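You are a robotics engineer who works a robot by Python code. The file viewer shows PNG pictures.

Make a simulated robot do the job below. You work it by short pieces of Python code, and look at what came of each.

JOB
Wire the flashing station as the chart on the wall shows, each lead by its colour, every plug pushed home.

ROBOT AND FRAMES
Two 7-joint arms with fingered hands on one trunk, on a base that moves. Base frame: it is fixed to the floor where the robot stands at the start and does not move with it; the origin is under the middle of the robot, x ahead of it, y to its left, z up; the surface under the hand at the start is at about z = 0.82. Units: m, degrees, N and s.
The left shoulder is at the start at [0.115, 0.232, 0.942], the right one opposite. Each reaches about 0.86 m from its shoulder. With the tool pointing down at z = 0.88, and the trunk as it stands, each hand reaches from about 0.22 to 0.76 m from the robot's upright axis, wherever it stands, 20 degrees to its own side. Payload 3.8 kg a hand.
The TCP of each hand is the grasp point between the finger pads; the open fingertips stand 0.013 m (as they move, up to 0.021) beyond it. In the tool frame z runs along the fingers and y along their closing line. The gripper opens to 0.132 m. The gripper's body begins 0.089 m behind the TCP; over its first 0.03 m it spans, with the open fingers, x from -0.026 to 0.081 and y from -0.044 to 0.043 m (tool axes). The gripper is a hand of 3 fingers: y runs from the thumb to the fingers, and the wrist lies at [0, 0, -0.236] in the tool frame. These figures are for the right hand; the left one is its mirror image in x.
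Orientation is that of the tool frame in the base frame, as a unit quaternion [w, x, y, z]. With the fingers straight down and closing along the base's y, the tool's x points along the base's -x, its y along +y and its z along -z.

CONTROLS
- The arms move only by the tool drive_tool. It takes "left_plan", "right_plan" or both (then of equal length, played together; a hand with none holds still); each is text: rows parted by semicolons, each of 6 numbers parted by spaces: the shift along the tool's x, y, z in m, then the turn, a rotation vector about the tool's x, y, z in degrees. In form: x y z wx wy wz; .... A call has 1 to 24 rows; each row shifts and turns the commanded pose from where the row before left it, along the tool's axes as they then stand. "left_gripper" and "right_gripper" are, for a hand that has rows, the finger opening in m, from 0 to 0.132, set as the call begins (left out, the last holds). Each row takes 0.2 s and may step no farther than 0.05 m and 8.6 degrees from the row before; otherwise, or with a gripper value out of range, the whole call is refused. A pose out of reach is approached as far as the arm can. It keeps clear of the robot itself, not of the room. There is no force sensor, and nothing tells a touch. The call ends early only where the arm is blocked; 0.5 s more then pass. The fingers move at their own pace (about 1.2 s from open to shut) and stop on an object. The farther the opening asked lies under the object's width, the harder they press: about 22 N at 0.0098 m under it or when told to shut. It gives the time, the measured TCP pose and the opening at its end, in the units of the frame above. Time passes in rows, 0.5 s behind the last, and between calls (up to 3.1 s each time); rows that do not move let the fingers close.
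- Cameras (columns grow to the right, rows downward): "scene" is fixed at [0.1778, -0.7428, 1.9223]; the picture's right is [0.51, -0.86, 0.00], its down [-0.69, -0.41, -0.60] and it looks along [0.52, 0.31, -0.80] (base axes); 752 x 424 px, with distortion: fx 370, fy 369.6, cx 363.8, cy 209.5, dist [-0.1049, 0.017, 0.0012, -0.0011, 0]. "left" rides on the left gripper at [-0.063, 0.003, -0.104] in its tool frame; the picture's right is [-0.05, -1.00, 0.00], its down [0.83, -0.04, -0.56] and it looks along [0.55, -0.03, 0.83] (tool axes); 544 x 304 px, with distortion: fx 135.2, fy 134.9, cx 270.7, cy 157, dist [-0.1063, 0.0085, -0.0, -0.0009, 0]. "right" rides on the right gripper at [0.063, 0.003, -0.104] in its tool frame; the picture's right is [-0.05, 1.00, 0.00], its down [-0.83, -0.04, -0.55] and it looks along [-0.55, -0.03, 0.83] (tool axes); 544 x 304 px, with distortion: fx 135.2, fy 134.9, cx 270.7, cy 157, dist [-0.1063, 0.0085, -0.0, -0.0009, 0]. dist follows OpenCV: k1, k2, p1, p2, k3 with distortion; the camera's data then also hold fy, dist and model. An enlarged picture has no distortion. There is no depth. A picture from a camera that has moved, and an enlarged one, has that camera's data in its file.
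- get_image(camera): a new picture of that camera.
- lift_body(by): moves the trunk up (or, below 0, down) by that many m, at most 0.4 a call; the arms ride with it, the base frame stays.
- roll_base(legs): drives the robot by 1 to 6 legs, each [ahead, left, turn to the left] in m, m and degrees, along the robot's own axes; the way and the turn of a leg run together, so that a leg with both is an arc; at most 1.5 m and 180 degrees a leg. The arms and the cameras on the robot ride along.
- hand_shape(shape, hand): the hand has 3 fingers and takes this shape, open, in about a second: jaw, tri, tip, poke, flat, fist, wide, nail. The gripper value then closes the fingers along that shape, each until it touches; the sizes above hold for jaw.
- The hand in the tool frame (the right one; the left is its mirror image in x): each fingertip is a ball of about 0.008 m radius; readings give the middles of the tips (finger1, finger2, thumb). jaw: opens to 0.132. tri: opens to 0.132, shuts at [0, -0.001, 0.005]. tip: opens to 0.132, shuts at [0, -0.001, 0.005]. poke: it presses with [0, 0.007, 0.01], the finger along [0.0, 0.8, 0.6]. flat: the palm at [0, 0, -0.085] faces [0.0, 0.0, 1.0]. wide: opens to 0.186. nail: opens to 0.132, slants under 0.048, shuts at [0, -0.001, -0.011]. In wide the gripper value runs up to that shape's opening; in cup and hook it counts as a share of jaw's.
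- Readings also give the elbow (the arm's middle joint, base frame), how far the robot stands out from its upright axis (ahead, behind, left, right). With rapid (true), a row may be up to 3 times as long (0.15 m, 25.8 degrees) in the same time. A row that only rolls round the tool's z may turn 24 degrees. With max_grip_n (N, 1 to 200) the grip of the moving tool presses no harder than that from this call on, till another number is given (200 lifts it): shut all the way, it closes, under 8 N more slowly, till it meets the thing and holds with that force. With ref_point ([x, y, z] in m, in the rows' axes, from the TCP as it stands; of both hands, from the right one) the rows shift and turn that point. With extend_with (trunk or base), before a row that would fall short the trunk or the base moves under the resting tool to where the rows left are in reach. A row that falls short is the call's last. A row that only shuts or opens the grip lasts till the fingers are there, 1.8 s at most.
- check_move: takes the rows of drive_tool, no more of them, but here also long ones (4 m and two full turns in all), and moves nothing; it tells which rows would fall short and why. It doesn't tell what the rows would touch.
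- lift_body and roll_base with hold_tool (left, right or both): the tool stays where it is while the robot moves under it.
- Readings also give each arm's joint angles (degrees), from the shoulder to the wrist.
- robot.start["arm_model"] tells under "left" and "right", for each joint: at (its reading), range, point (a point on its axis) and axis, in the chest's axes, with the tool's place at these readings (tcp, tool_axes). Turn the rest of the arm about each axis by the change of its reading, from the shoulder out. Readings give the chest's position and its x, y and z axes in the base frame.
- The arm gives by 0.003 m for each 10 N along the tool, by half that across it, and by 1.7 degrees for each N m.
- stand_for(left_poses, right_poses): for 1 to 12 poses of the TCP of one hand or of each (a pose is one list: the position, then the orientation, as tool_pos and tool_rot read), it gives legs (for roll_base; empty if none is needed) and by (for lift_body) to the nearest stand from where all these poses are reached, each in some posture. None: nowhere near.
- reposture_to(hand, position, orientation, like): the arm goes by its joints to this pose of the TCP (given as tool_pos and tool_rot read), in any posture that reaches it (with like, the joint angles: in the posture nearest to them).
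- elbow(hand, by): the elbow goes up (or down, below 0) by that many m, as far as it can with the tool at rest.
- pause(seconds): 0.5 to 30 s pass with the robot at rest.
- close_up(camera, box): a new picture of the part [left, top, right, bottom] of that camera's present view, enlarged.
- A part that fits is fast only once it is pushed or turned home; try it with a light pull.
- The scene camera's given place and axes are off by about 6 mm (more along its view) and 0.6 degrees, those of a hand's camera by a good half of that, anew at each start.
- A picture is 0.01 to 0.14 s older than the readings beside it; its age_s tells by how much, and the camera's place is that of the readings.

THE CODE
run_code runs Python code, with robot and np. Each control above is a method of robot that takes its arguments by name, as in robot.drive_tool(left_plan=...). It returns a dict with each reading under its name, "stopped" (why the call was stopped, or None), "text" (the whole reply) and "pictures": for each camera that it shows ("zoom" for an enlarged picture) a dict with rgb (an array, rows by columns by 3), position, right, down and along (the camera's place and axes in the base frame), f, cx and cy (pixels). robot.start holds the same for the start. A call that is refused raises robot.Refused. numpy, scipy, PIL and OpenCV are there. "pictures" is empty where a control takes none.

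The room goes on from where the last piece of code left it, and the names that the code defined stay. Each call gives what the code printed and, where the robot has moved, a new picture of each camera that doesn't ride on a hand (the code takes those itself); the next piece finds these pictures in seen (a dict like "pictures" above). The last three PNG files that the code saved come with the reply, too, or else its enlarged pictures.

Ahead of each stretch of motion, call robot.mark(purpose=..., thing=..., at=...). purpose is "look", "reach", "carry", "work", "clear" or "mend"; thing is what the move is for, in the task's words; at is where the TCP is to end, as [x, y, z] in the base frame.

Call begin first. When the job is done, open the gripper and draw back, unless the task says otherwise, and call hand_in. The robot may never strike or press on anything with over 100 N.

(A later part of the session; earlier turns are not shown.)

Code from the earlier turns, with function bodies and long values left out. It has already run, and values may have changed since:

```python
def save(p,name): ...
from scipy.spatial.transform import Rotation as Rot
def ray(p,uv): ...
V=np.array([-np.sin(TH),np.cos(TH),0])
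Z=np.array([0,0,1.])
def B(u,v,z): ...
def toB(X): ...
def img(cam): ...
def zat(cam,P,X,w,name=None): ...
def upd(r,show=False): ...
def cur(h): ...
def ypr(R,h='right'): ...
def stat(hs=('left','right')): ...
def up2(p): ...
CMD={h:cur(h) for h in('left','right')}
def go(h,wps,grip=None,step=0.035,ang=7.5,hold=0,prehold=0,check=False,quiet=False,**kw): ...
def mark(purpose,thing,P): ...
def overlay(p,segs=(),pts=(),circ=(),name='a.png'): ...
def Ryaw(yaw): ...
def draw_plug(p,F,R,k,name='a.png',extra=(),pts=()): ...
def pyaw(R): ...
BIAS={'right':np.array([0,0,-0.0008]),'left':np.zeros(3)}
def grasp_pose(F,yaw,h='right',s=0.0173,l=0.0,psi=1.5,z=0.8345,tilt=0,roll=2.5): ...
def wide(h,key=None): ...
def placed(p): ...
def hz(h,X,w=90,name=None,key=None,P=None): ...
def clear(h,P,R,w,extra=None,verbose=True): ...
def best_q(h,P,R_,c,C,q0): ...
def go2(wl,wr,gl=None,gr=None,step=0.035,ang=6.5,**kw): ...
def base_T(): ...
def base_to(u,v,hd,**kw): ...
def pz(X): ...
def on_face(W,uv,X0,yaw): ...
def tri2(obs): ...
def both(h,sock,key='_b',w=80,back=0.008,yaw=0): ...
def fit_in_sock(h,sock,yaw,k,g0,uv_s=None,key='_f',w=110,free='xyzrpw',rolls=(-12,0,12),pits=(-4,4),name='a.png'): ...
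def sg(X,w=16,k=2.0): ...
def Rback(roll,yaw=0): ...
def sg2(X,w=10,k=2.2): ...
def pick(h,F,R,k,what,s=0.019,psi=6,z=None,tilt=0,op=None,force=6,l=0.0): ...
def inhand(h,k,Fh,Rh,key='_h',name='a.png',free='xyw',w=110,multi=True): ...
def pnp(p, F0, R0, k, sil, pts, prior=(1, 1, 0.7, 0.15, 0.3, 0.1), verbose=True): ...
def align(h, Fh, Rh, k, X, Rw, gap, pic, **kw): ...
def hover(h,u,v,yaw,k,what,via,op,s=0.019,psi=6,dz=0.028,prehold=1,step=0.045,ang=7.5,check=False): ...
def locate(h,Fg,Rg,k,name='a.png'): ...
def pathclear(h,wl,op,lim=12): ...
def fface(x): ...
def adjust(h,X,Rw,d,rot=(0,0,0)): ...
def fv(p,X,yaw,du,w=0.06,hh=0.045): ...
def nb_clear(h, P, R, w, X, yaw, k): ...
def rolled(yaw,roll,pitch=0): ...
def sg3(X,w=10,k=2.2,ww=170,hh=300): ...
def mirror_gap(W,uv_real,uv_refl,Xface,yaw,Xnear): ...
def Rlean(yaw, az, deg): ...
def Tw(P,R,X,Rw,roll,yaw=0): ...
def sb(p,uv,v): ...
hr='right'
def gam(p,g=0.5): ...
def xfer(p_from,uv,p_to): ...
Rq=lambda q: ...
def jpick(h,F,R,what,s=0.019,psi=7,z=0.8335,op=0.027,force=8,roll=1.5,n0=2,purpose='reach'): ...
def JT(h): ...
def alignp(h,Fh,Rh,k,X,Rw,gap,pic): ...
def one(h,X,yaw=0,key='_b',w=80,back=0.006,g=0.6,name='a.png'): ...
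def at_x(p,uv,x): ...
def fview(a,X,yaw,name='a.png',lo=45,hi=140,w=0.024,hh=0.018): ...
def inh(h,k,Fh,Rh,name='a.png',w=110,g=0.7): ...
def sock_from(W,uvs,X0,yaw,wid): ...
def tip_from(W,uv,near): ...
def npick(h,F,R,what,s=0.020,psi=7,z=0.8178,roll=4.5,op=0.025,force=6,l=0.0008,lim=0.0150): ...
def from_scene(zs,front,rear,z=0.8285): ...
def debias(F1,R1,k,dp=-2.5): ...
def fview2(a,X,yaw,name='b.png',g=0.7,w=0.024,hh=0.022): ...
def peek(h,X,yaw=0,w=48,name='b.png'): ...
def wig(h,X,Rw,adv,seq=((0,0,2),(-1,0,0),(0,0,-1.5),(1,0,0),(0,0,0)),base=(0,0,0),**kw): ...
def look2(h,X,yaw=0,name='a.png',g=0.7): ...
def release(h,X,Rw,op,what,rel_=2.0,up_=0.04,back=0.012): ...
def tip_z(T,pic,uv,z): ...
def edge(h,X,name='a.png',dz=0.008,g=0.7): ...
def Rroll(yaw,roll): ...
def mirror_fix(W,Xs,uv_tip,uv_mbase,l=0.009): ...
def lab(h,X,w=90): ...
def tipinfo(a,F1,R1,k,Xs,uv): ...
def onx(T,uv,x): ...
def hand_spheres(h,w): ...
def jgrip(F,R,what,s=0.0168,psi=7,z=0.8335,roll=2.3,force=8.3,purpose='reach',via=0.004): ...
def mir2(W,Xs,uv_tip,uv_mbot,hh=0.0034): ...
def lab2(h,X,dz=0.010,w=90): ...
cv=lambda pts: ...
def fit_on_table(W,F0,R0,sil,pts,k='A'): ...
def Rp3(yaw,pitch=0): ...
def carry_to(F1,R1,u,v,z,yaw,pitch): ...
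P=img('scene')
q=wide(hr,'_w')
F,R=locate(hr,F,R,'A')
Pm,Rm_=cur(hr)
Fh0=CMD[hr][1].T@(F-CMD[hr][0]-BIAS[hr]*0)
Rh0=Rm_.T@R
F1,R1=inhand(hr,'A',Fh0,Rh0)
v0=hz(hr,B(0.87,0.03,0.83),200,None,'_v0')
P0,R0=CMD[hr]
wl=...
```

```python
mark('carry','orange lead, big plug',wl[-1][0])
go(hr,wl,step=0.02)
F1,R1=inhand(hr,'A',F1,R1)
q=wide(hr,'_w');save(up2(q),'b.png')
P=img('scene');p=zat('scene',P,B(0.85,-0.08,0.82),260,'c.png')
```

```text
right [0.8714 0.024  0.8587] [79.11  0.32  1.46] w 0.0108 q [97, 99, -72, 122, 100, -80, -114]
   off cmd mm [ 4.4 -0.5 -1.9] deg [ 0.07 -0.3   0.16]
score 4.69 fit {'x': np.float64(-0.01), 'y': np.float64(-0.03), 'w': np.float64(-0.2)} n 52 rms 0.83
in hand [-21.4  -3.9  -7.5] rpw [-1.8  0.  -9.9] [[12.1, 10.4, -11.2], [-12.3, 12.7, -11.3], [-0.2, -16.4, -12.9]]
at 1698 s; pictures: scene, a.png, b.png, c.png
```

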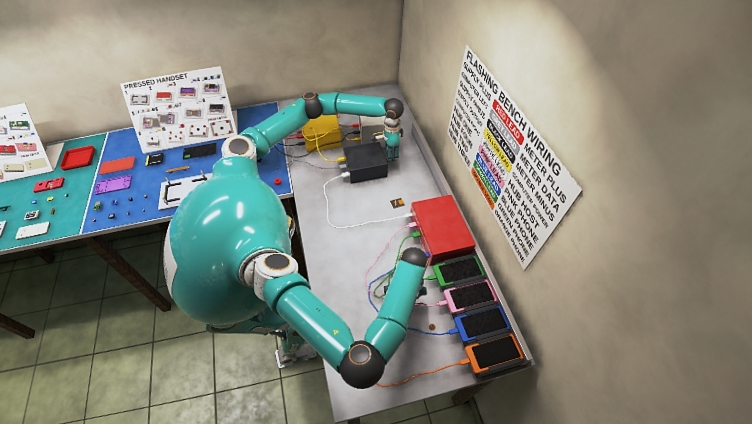

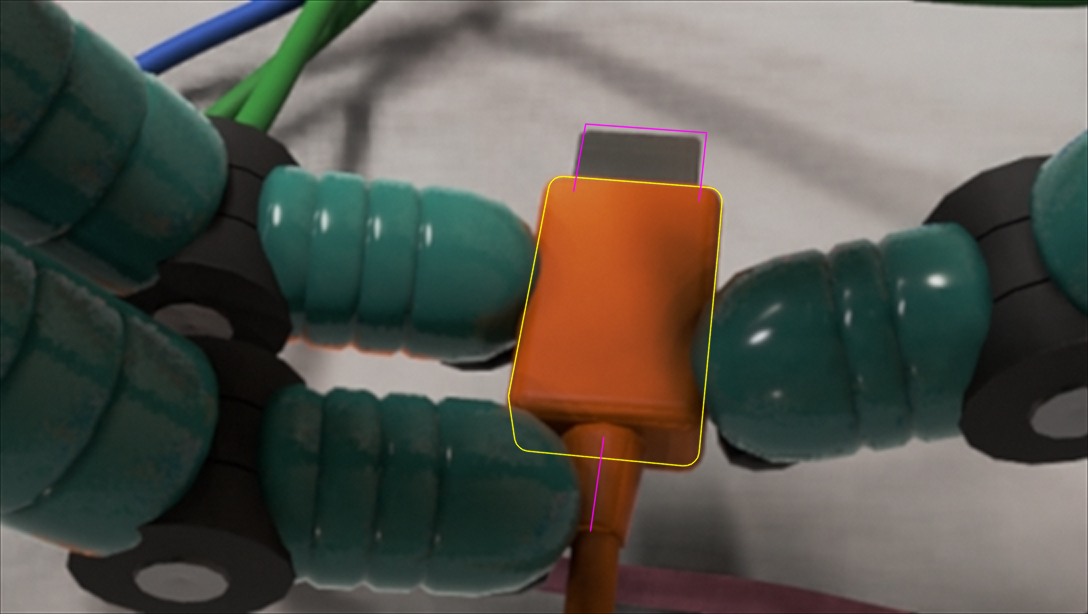

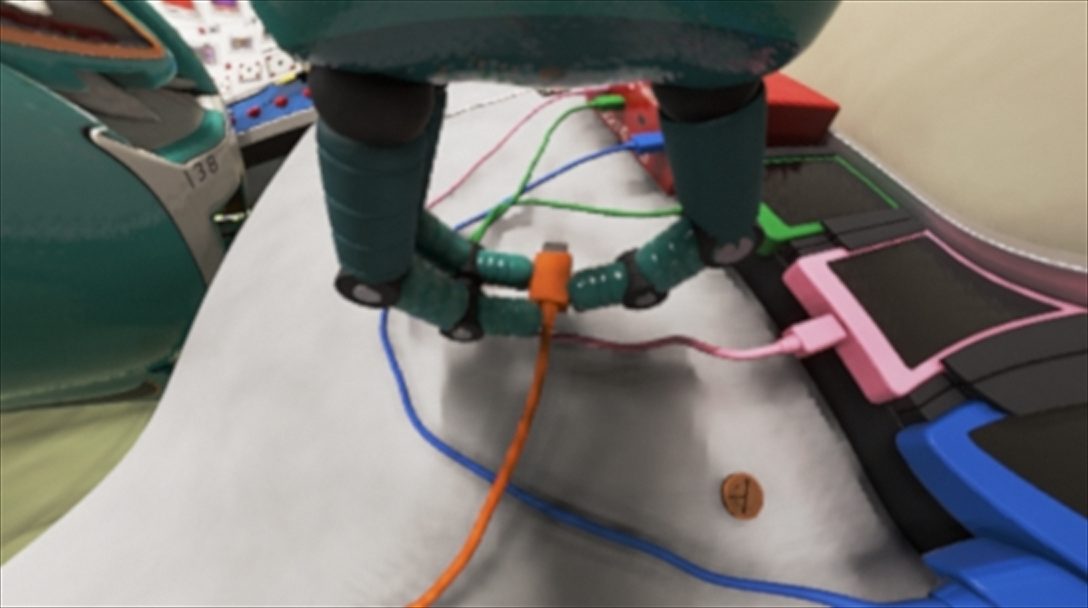

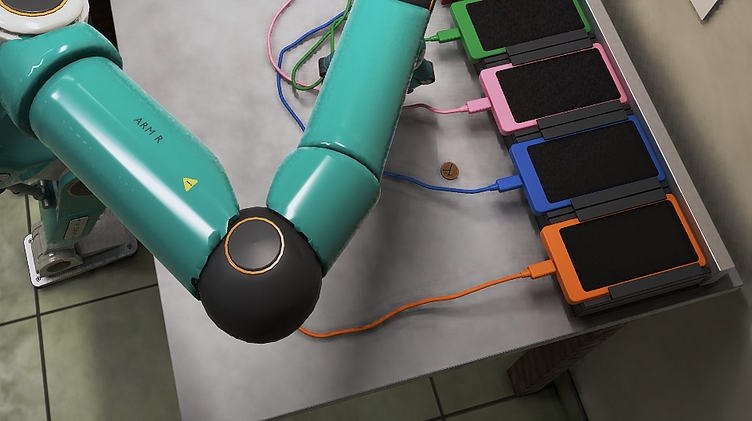

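```python
W0=placed(v0)
def curve_px(W,pts): return np.array(pts)/2.
pk0=np.array([(240,367),(280,375),(350,380),(420,379),(480,376),(540,371),(600,365)])/2.
v1=hz(hr,B(0.88,0.01,0.835),240,None,'_v1');W1=placed(v1)
segs=[]
for z,c in[(0.825,(255,0,0)),(0.835,(255,255,0)),(0.845,(0,255,255))]:
    L=[]
    for uv in pk0:
        o,d=ray(W0,uv);L.append(o+d*(z-o[2])/d[2])
    segs.append((L,c));print(z,[tuple(toB(x)[:2].round(3)) for x in L])
overlay(up2(W1),segs,name='a.png')
```

```text
0.825 [(np.float64(0.783), np.float64(0.079)), (np.float64(0.797), np.float64(0.068)), (np.float64(0.822), np.float64(0.058)), (np.float64(0.846), np.float64(0.052)), (np.float64(0.868), np.float64(0.048)), (np.float64(0.89), np.float64(0.046)), (np.float64(0.913), np.float64(0.044))]
0.835 [(np.float64(0.784), np.float64(0.055)), (np.float64(0.797), np.float64(0.046)), (np.float64(0.819), np.float64(0.036)), (np.float64(0.841), np.float64(0.031)), (np.float64(0.86), np.float64(0.028)), (np.float64(0.88), np.float64(0.026)), (np.float64(0.9), np.float64(0.024))]
0.845 [(np.float64(0.785), np.float64(0.032)), (np.float64(0.796), np.float64(0.023)), (np.float64(0.815), np.float64(0.015)), (np.float64(0.835), np.float64(0.01)), (np.float64(0.852), np.float64(0.007)), (np.float64(0.869), np.float64(0.006)), (np.float64(0.887), np.float64(0.004))]
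at 1700 s; pictures: a.png
```

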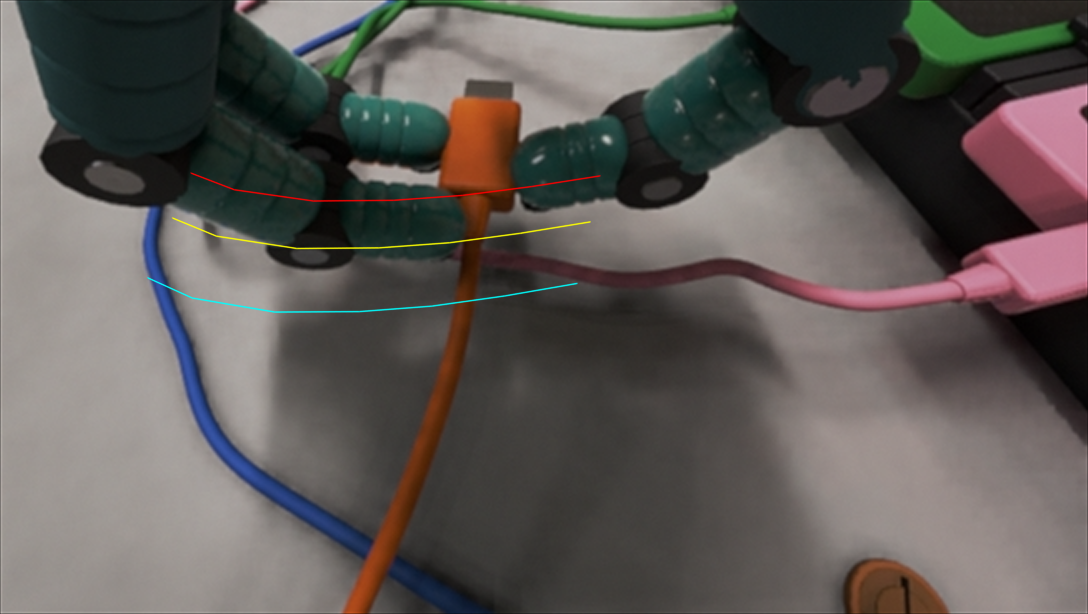

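```python
wl=[carry_to(F1,R1,0.895,0.068,0.852,67,8),carry_to(F1,R1,0.899,0.072,0.834,67,13),carry_to(F1,R1,0.899,0.072,0.8262,67,13)]
pathclear(hr,wl,0.024)
go(hr,wl,step=0.02,check=True)
print([ (toB(w[0]).round(3),ypr(w[1],hr).round(1)) for w in wl])
s=hand_spheres(hr,0.013);X=wl[-1][0]+s[:,:3]@wl[-1][1].T
i=np.argsort(X[:,2]-s[:,3])[:6];print([(toB(X[j]).round(4),s[j,3]) for j in i])
```

```text
4 every row is in reach
right fingertips at the last pose, as now bent (base frame): [[0.648, -0.6, 0.837], [0.667, -0.586, 0.832], [0.672, -0.616, 0.834]]
[(array([0.886, 0.047, 0.848]), array([76.6, -7.7,  3.1])), (array([0.89 , 0.051, 0.832]), array([ 76.3, -12.7,   3.9])), (array([0.89 , 0.051, 0.824]), array([ 76.3, -12.7,   3.9]))]
[(array([0.8795, 0.0681, 0.833 ]), np.float64(0.008)), (array([0.905 , 0.0498, 0.8336]), np.float64(0.008)), (array([0.8758, 0.0694, 0.8349]), np.float64(0.00834)), (array([0.9094, 0.0491, 0.835 ]), np.float64(0.00834)), (array([0.9138, 0.0485, 0.8363]), np.float64(0.00868)), (array([0.872 , 0.0707, 0.8368]), np.float64(0.00868))]
at 1703 s; pictures: scene
```

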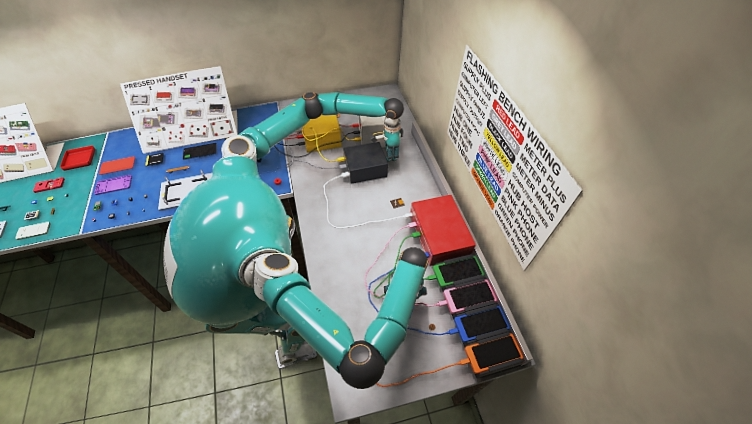

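```python
mark('carry','orange lead, big plug',wl[-1][0])
go(hr,wl,step=0.015)
F1,R1=inhand(hr,'A',F1,R1)
v1=hz(hr,B(0.885,0.03,0.835),220,None,'_v1');save(up2(gam(placed(v1),0.7)),'b.png')
P=img('scene');p=zat('scene',P,B(0.88,0.04,0.83),130,'c.png')
```

```text
right [0.8947 0.0495 0.8232] [ 76.38 -12.33   3.77] w 0.0108 q [98, 82, -75, 113, 93, -92, -104]
   off cmd mm [ 5.  -1.6 -0.7] deg [ 0.28 -0.22  0.09]
score 4.63 fit {'x': np.float64(0.0), 'y': np.float64(0.02), 'w': np.float64(0.04)} n 52 rms 0.79
in hand [-21.5  -3.9  -7.5] rpw [-1.8  0.1 -9.4] [[12.1, 10.4, -11.2], [-12.3, 12.7, -11.3], [-0.2, -16.4, -12.9]]
at 1710 s; pictures: scene, a.png, b.png, c.png
```

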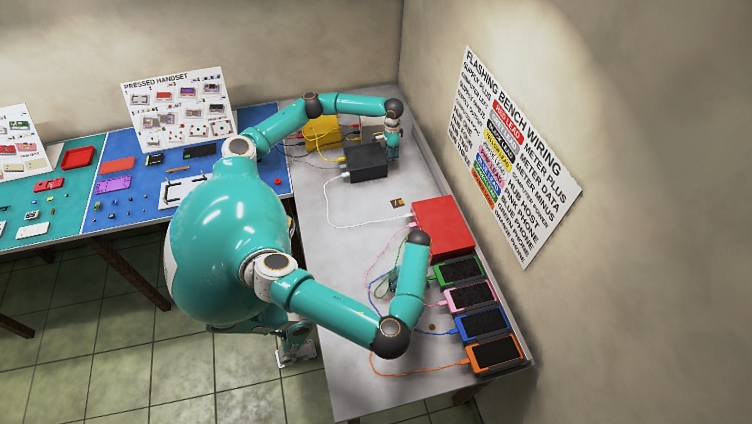

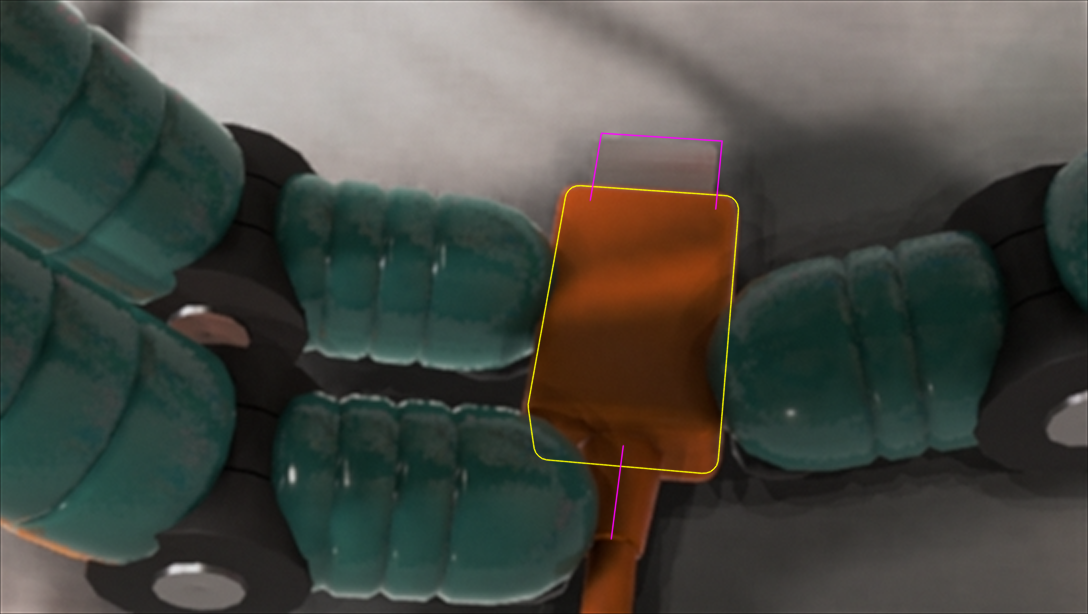

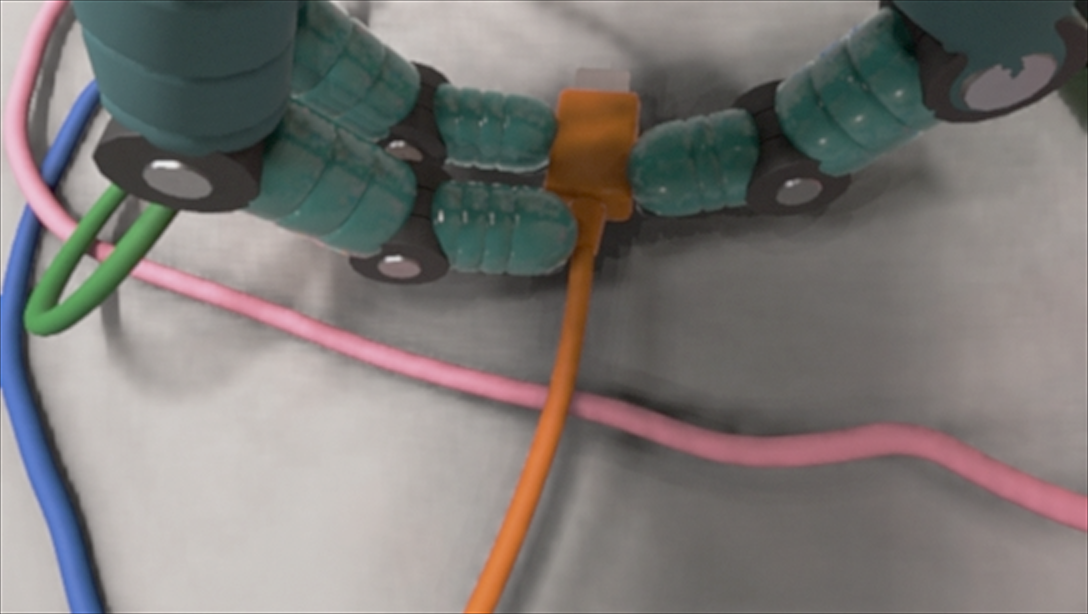

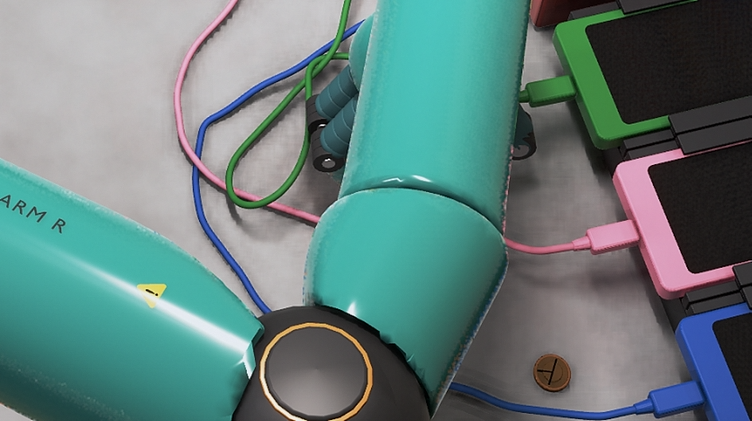

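```python
Pc_,Rc_=CMD[hr];Fs=Pc_+Rc_@F1;Rs=Rc_@R1;print(toB(Fs).round(4),pyaw(Rs))
Pg,Rg=grasp_pose(Fs,67,hr,s=0.017,psi=6,z=0.872,roll=2,tilt=0)
mark('clear','orange lead, big plug',Pg)
go(hr,[(Pc_,Rc_)],grip=0.026,hold=1,quiet=True)
go(hr,[(Pc_+0.014*Z,Rc_),(Pg,Rg)],step=0.02)
a=hz(hr,Fs-0.015*Rs[:,0],110,None,'_g');W=placed(a);draw_plug(up2(gam(W,0.7)),Fs,Rs,'A','a.png')
q=wide(hr,'_w');save(up2(q),'b.png')
```

```text
[0.899  0.072  0.8262] 67.55173360077434
right [0.8969 0.0547 0.8711] [73.16  0.47  1.89] w 0.0257 q [98, 91, -68, 117, 100, -85, -105]
   off cmd mm [ 4.5 -1.7 -0.9] deg [ 0.22 -0.17  0.15]
at 1716 s; pictures: scene, a.png, b.png
```

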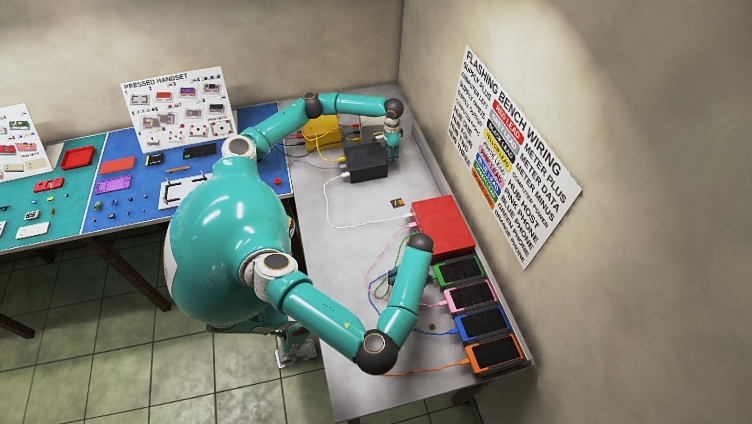

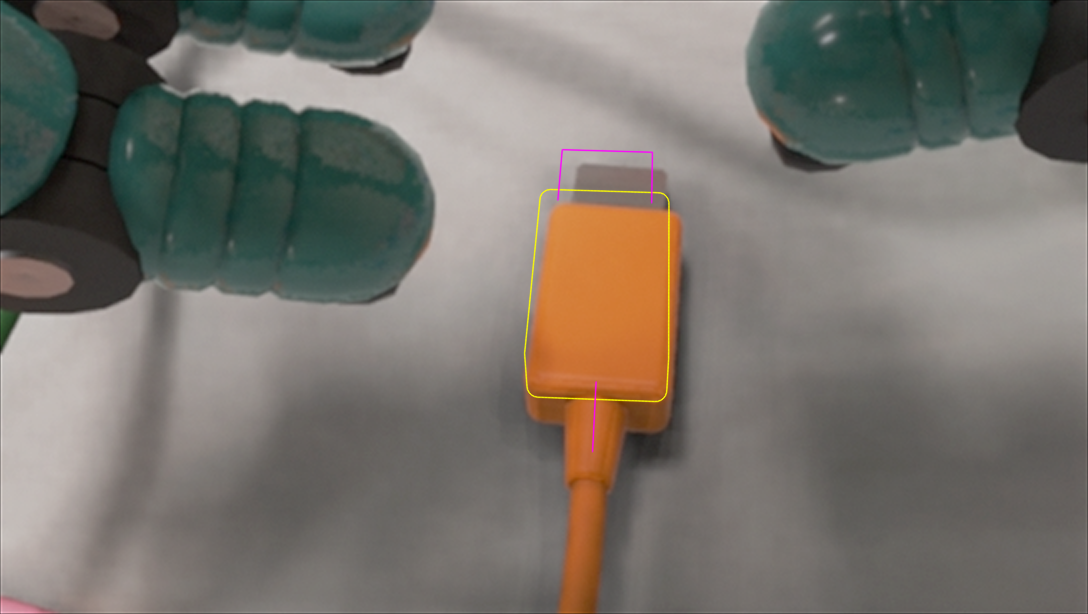

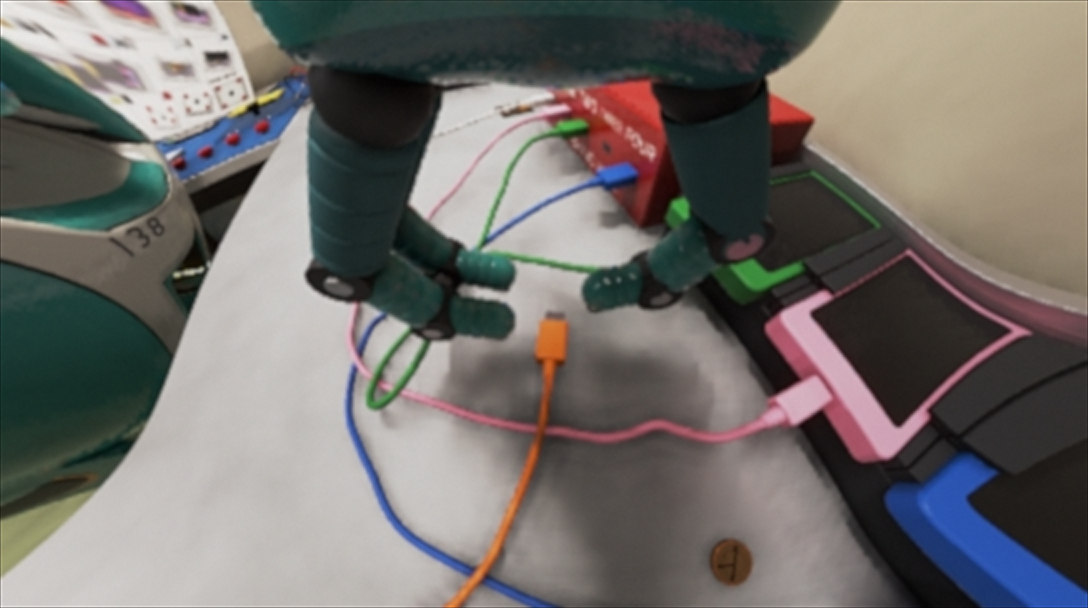

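```python
W2=up2(W)
sil=[np.array(s,float) for s in[(545,232),(537,292),(528,372),(526,405),(548,423),(650,432),(671,415),(676,330),(681,240),(570,205),(650,208)]]
pts=[((9,5.6,1.8),np.array([579,165.])),((9,-5.6,1.8),np.array([664,169.])),((-35.2,0,0),np.array([589,484.]))]
Ft,Rt=fit_on_table(W2,Fs,Ryaw(pyaw(Rs)),sil,pts)
print(toB(Ft).round(4),pyaw(Rt))
draw_plug(up2(gam(W,0.7)),Ft,Rt,'A','a.png')
P=img('scene');p=zat('scene',P,B(0.89,0.05,0.83),125,'c.png')
```

```text
[-2.1 -1.6 -2.9  9.4 -3.9] 2.3
[0.8997 0.0695 0.8252] 64.31866032361056
at 1719 s; pictures: a.png, c.png
```

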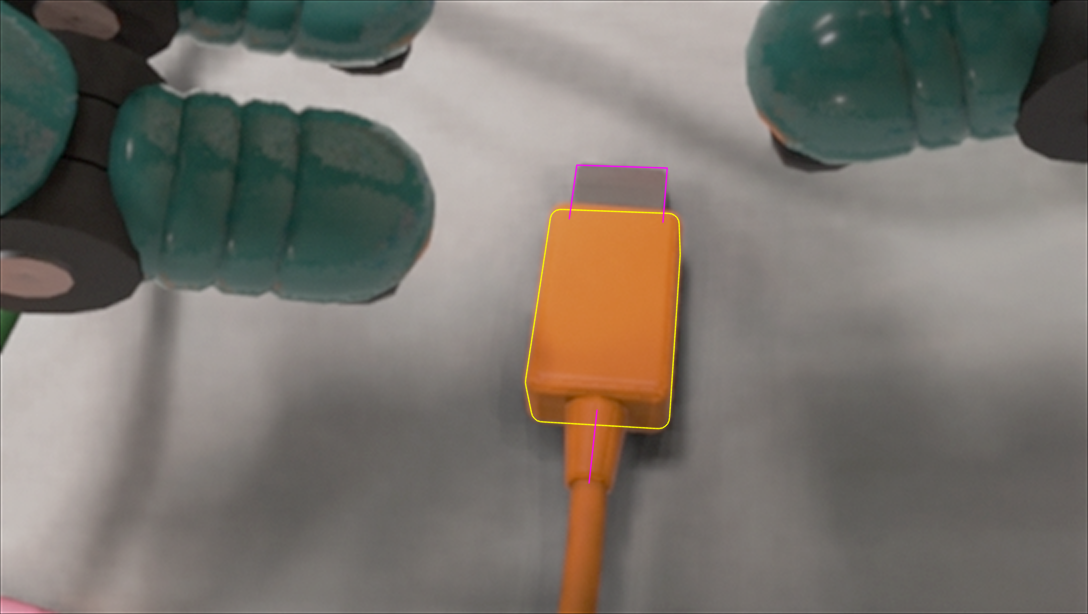

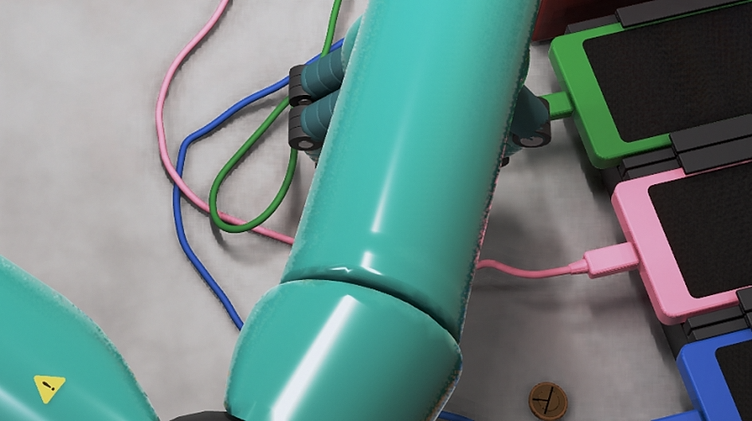

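```python
Pc_,Rc_=CMD[hr]
for t in[(0,-0.084,0.004),(0,-0.075,0.013),(0.012,0.082,0.005),(-0.012,0.082,0.005),(0,-0.084,-0.043)]:print(toB(Pc_+Rc_@np.array(t)).round(3))
Pg,Rg=grasp_pose(Ft,pyaw(Rt),hr,s=0.0175,psi=6,z=0.834,roll=2,tilt=0)
mark('reach','orange lead, big plug',Pg)
upd(robot.hand_shape(shape='jaw',hand=hr))
stat([hr])
go(hr,[(Pg+0.030*Z,Rg),(Pg+0.022*Z,Rg)],grip=0.027,prehold=3,step=0.006,ang=3)
a=hz(hr,Ft-0.015*Rt[:,0],110,None,'_g');W=placed(a);draw_plug(up2(gam(W,0.7)),Ft,Rt,'A','a.png')
q=wide(hr,'_w');save(up2(q),'b.png')
```

```text
[0.973 0.032 0.865]
[0.964 0.035 0.856]
[0.81  0.069 0.87 ]
[0.817 0.092 0.87 ]
[0.974 0.031 0.912]
right [0.8972 0.0546 0.8709] [73.16  0.35  1.92] w 0.1283 q [98, 91, -68, 117, 100, -85, -105]
right [0.8961 0.0513 0.8544] [70.69  0.36  2.15] w 0.0283 q [96, 91, -69, 117, 98, -83, -103]
   off cmd mm [ 4.  -2.4 -1.6] deg [0.2  0.1  0.36]
at 1727 s; pictures: scene, a.png, b.png
```

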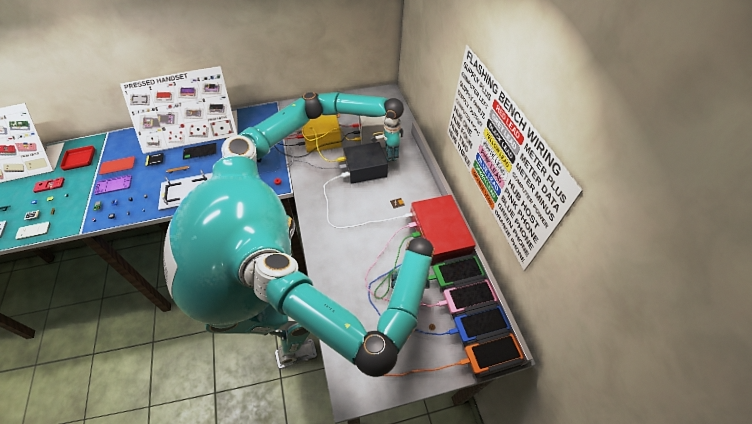

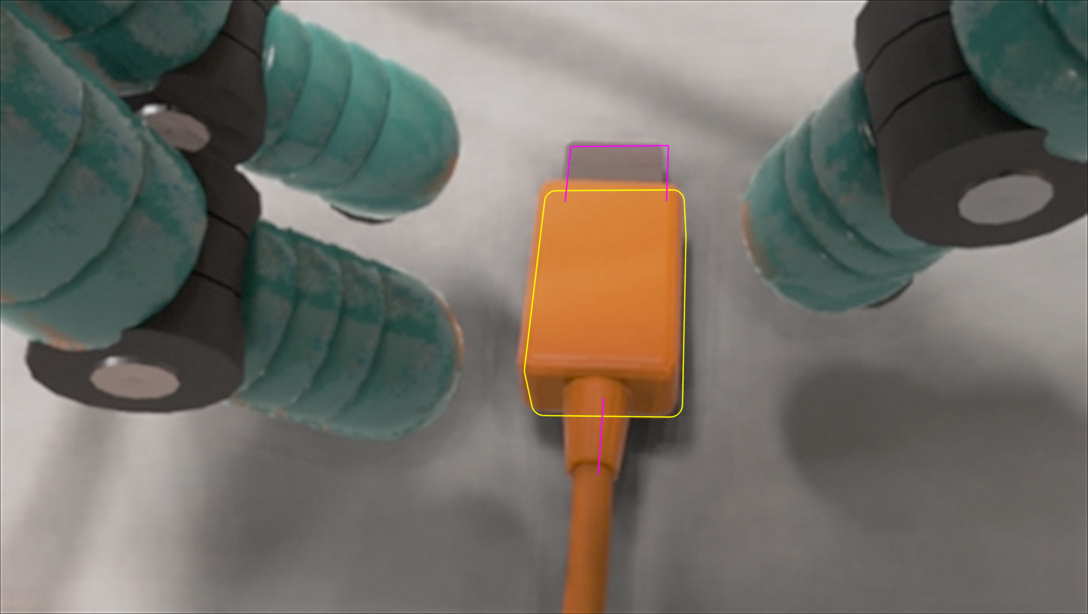

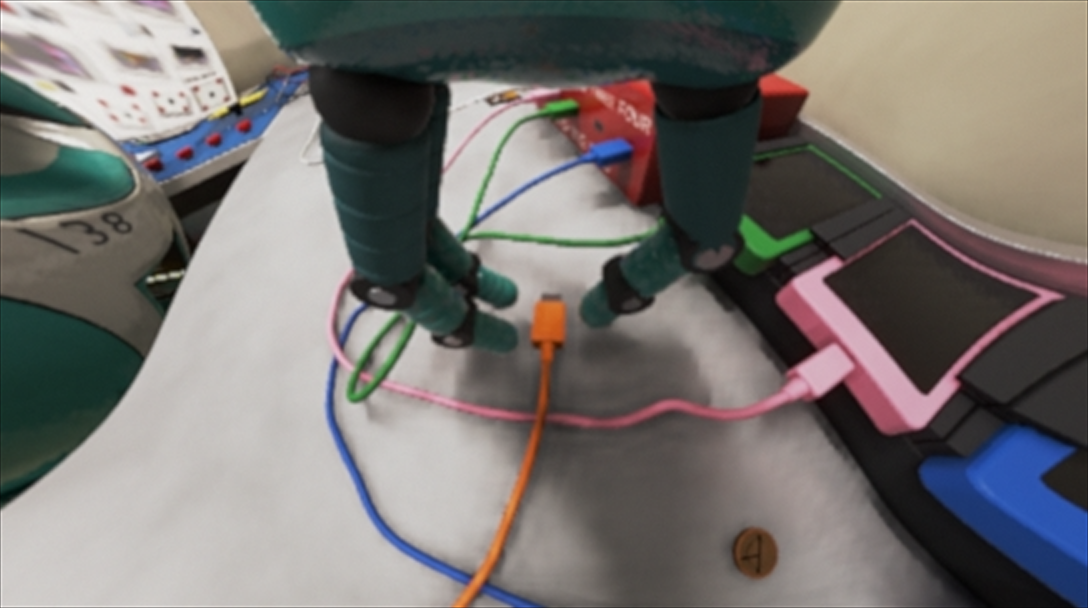

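```python
W2=up2(W)
sil=[np.array(s,float) for s in[(536,205),(528,270),(519,345),(521,380),(545,412),(655,416),(678,400),(682,300),(683,215),(565,181),(650,182)]]
pts=[((9,5.6,1.8),np.array([567,144.])),((9,-5.6,1.8),np.array([663,144.])),((-35.2,0,0),np.array([592,470.]))]
Ft2,Rt2=fit_on_table(W2,Ft,Ryaw(pyaw(Rt)),sil,pts)
print(toB(Ft2).round(4),pyaw(Rt2))
draw_plug(up2(gam(W,0.7)),Ft2,Rt2,'A','a.png')
```

```text
[ 0.4  0.5  0.2  9.9 -5.1] 2.61
[0.8994 0.07   0.8254] 64.02962212428324
at 1727 s; pictures: a.png
```

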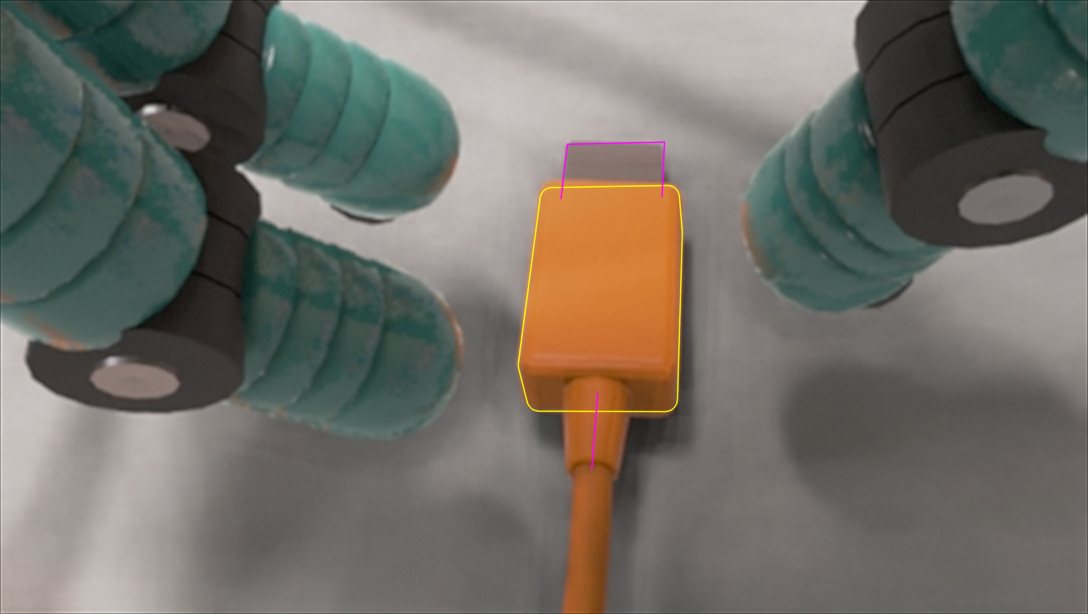

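```python
Ft,Rt=Ft2,Rt2
Pg,Rg=grasp_pose(Ft,pyaw(Rt),hr,s=0.017,psi=6,z=0.8347,roll=2,tilt=0)
mark('reach','orange lead, big plug',Pg)
go(hr,[(Pg+0.005*Z,Rg),(Pg,Rg)],step=0.02)
go(hr,[],grip=0.0,hold=1,max_grip_n=9)
Pm,Rm_=cur(hr);Fh0=CMD[hr][1].T@(Ft-CMD[hr][0]);Rh0=Rm_.T@(Ryaw(pyaw(Rt))@Rot.from_rotvec([0,10,0],degrees=True).as_matrix());print(Fh0*1e3)
Fh0[2]=0.008
F1,R1=inh(hr,'A',Fh0,Rh0)
```

```text
right [0.8966 0.0534 0.8341] [70.1   0.39  1.79] w 0.0284 q [98, 92, -74, 118, 97, -80, -102]
   off cmd mm [ 4.6 -1.4 -0.6] deg [ 0.1  -0.25  0.06]
right [0.8962 0.0534 0.8338] [70.35  0.39  1.79] w 0.0117 q [98, 92, -74, 118, 97, -80, -102]
   off cmd mm [ 4.2 -1.4 -0.9] deg [ 0.11 -0.25  0.31]
[-16.87276664  -2.10147681   9.34344612]
score 4.82 fit {'x': np.float64(0.02), 'y': np.float64(-0.04), 'w': np.float64(-0.11)} n 48 rms 0.66
in hand [-18.2  -2.2   8.2] rpw [ -1.7  10.2 -10.9] [[11.9, 13.3, 5.7], [-11.6, 14.8, 5.0], [-0.1, -14.1, 4.2]]
at 1731 s; pictures: scene, a.png
```

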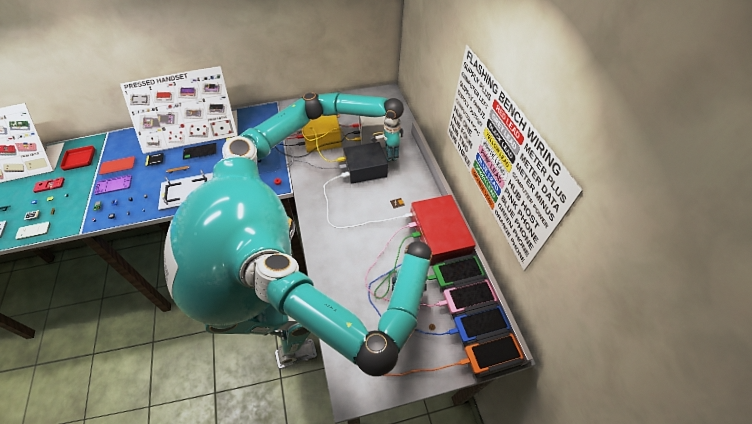

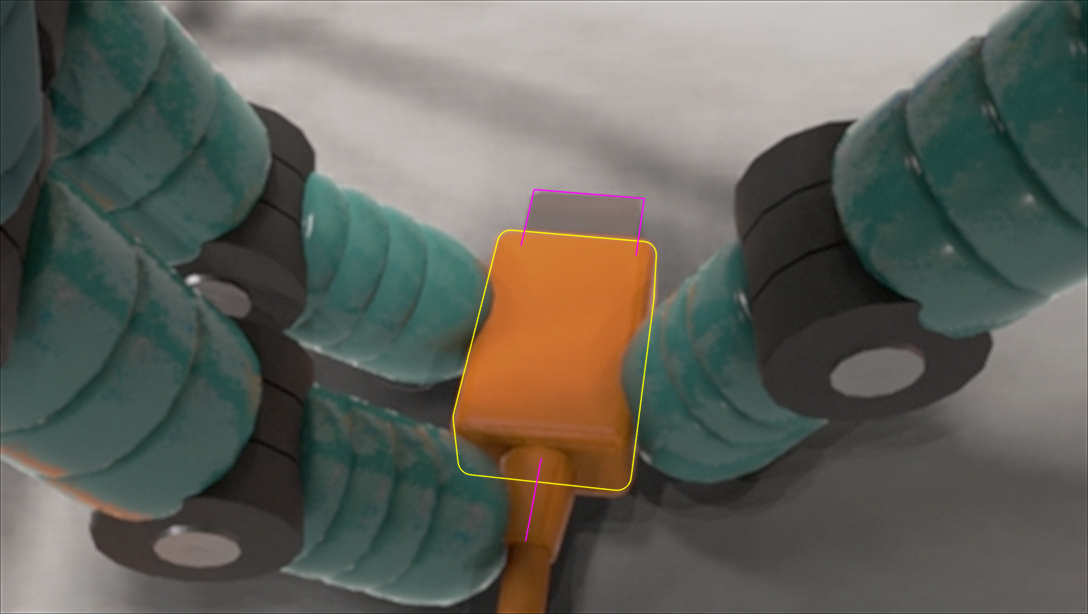

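```python
P0,R0=CMD[hr];Fc=P0+R0@F1;print(toB(Fc).round(4),pyaw(R0@R1))
wl=[(P0+0.008*Z,R0),(P0+0.03*Z,R0),carry_to(F1,R1,0.904,0.080,0.878,60,8)]
pathclear(hr,wl,0.012)
mark('carry','orange lead, big plug',wl[-1][0])
go(hr,wl,step=0.016)
F1,R1=inh(hr,'A',F1,R1)
q=wide(hr,'_w');save(up2(q),'b.png')
P=img('scene');p=zat('scene',P,B(0.88,-0.05,0.83),250,'c.png')
```

```text
[0.9    0.0712 0.8265] 59.27073225191078
right [0.8991 0.061  0.8859] [70.87  2.68  1.98] w 0.0119 q [102, 93, -70, 117, 103, -84, -104]
   off cmd mm [ 3.  -2.2  0.4] deg [ 0.13 -0.25  0.11]
score 4.87 fit {'x': np.float64(-0.01), 'y': np.float64(0.02), 'w': np.float64(0.02)} n 49 rms 0.64
in hand [-18.3  -2.2   8.3] rpw [ -1.6  10.2 -10.4] [[11.9, 13.3, 5.7], [-11.6, 14.8, 5.0], [-0.1, -14.1, 4.2]]
at 1738 s; pictures: scene, a.png, b.png, c.png
```

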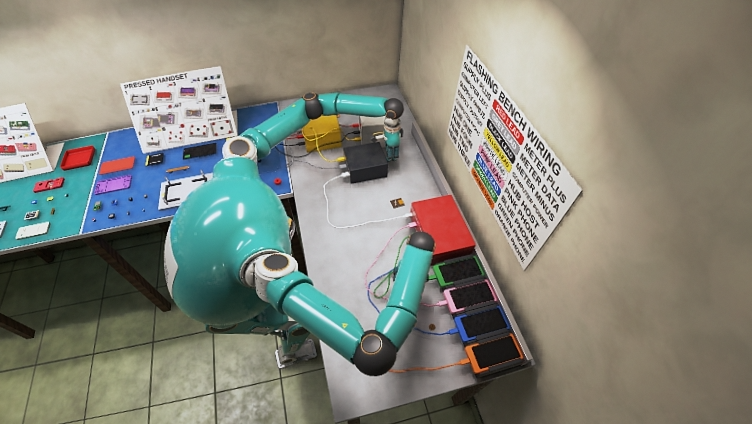

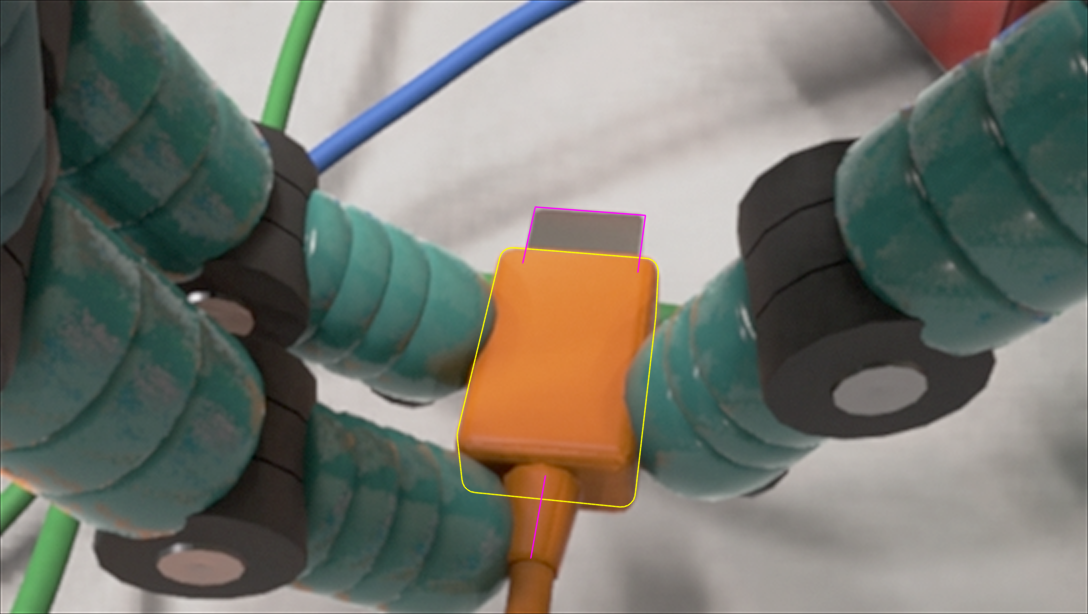

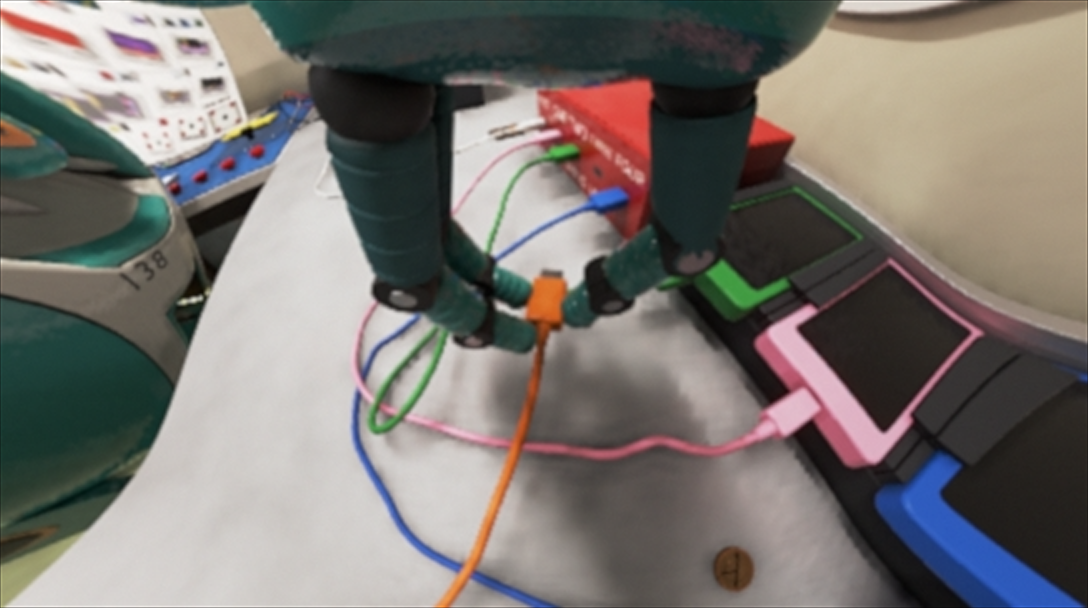

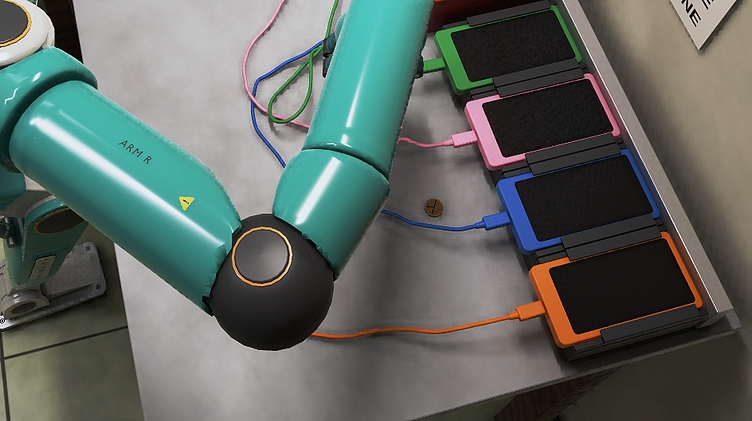

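```python
X3=B(0.9946,0.192,0.8605);X2=B(0.995,0.234,0.8609);X4=B(0.9942,0.1501,0.8598)
for gap in(0.012,0.009,0.005,0.0005):
    Pq,Rq_=carry_to(F1,R1,0.9946-gap,0.192,0.8605,0,0)
    print(gap,ypr(Rq_,hr).round(1),clear(hr,Pq,Rq_,0.012,verbose=False),nb_clear(hr,Pq,Rq_,0.012,X2,0,'A'),nb_clear(hr,Pq,Rq_,0.012,X4,0,'A'), 'open',nb_clear(hr,Pq,Rq_,0.021,X2,0,'A'),nb_clear(hr,Pq,Rq_,0.021,X4,0,'A'))
wl=[carry_to(F1,R1,0.922,0.135,0.882,62,6),carry_to(F1,R1,0.938,0.178,0.882,52,4),carry_to(F1,R1,0.955,0.196,0.879,28,2),carry_to(F1,R1,0.968,0.195,0.874,8,0)]
pathclear(hr,wl,0.012,lim=20)
go(hr,wl,step=0.02,ang=6,check=True)
for w in wl:print(toB(w[0]).round(3),ypr(w[1],hr).round(1),nb_clear(hr,*w,0.012,X2,0,'A'),nb_clear(hr,*w,0.012,X4,0,'A'))
```

```text
0.012 [10.4 10.3  0.7] {'hub': (np.float64(15.6), [-12.0, 14.0, 4.0])} 6.3 4.6 open 3.0 1.0
0.009 [10.4 10.3  0.7] {'hub': (np.float64(12.6), [-12.0, 14.0, 4.0])} 6.3 4.2 open 2.9 0.8
0.005 [10.4 10.3  0.7] {'hub': (np.float64(8.6), [-12.0, 14.0, 4.0])} 6.3 4.2 open 2.9 0.8
0.0005 [10.4 10.3  0.7] {'hub': (np.float64(4.1), [-12.0, 14.0, 4.0])} 6.3 4.2 open 2.9 0.8
15 every row is in reach
right fingertips at the last pose, as now bent (base frame): [[0.798, -0.53, 0.872], [0.82, -0.54, 0.876], [0.796, -0.56, 0.874]]
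[0.914 0.118 0.889] [72.3  4.4  1.8] 106.6 45.5
[0.927 0.162 0.888] [62.4  6.4  1.4] 62.3 26.3
[0.939 0.186 0.885] [38.4  8.4  1. ] 32.5 23.0
[0.949 0.191 0.879] [18.4 10.3  0.7] 17.1 18.0
at 1740 s; pictures: scene
```

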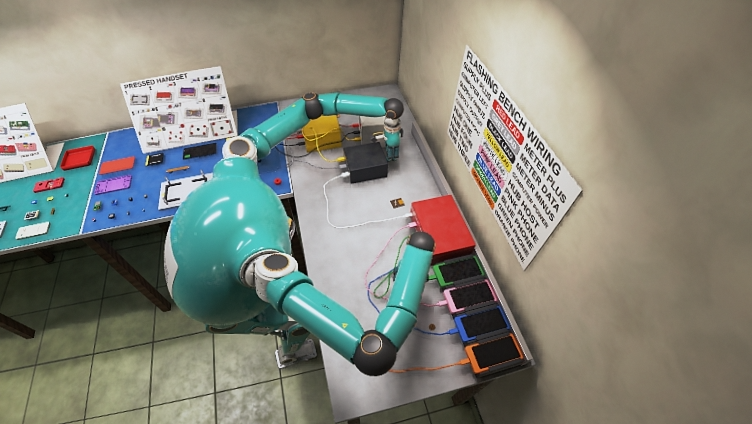

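```python
mark('carry','orange lead, big plug',carry_to(F1,R1,0.983,0.192,0.8605,0,0)[0])
go(hr,wl[:3],step=0.02,ang=6)
F1,R1=inh(hr,'A',F1,R1)
q=wide(hr,'_w');save(up2(q),'b.png')
P=img('scene');p=zat('scene',P,B(0.90,0.0,0.83),250,'c.png')
```

```text
right [0.9413 0.1839 0.8847] [38.8  8.9  1.1] w 0.0119 q [106, 74, -70, 112, 93, -82, -57]
   off cmd mm [ 2.7 -1.8  0.2] deg [ 0.39 -0.38  0.37]
score 4.98 fit {'x': np.float64(-0.01), 'y': np.float64(0.01), 'w': np.float64(0.01)} n 48 rms 0.58
in hand [-18.2  -2.    8.3] rpw [-1.6 10.3 -9.7] [[11.9, 13.3, 5.7], [-11.6, 14.8, 5.0], [-0.1, -14.1, 4.2]]
at 1748 s; pictures: scene, a.png, b.png, c.png
```

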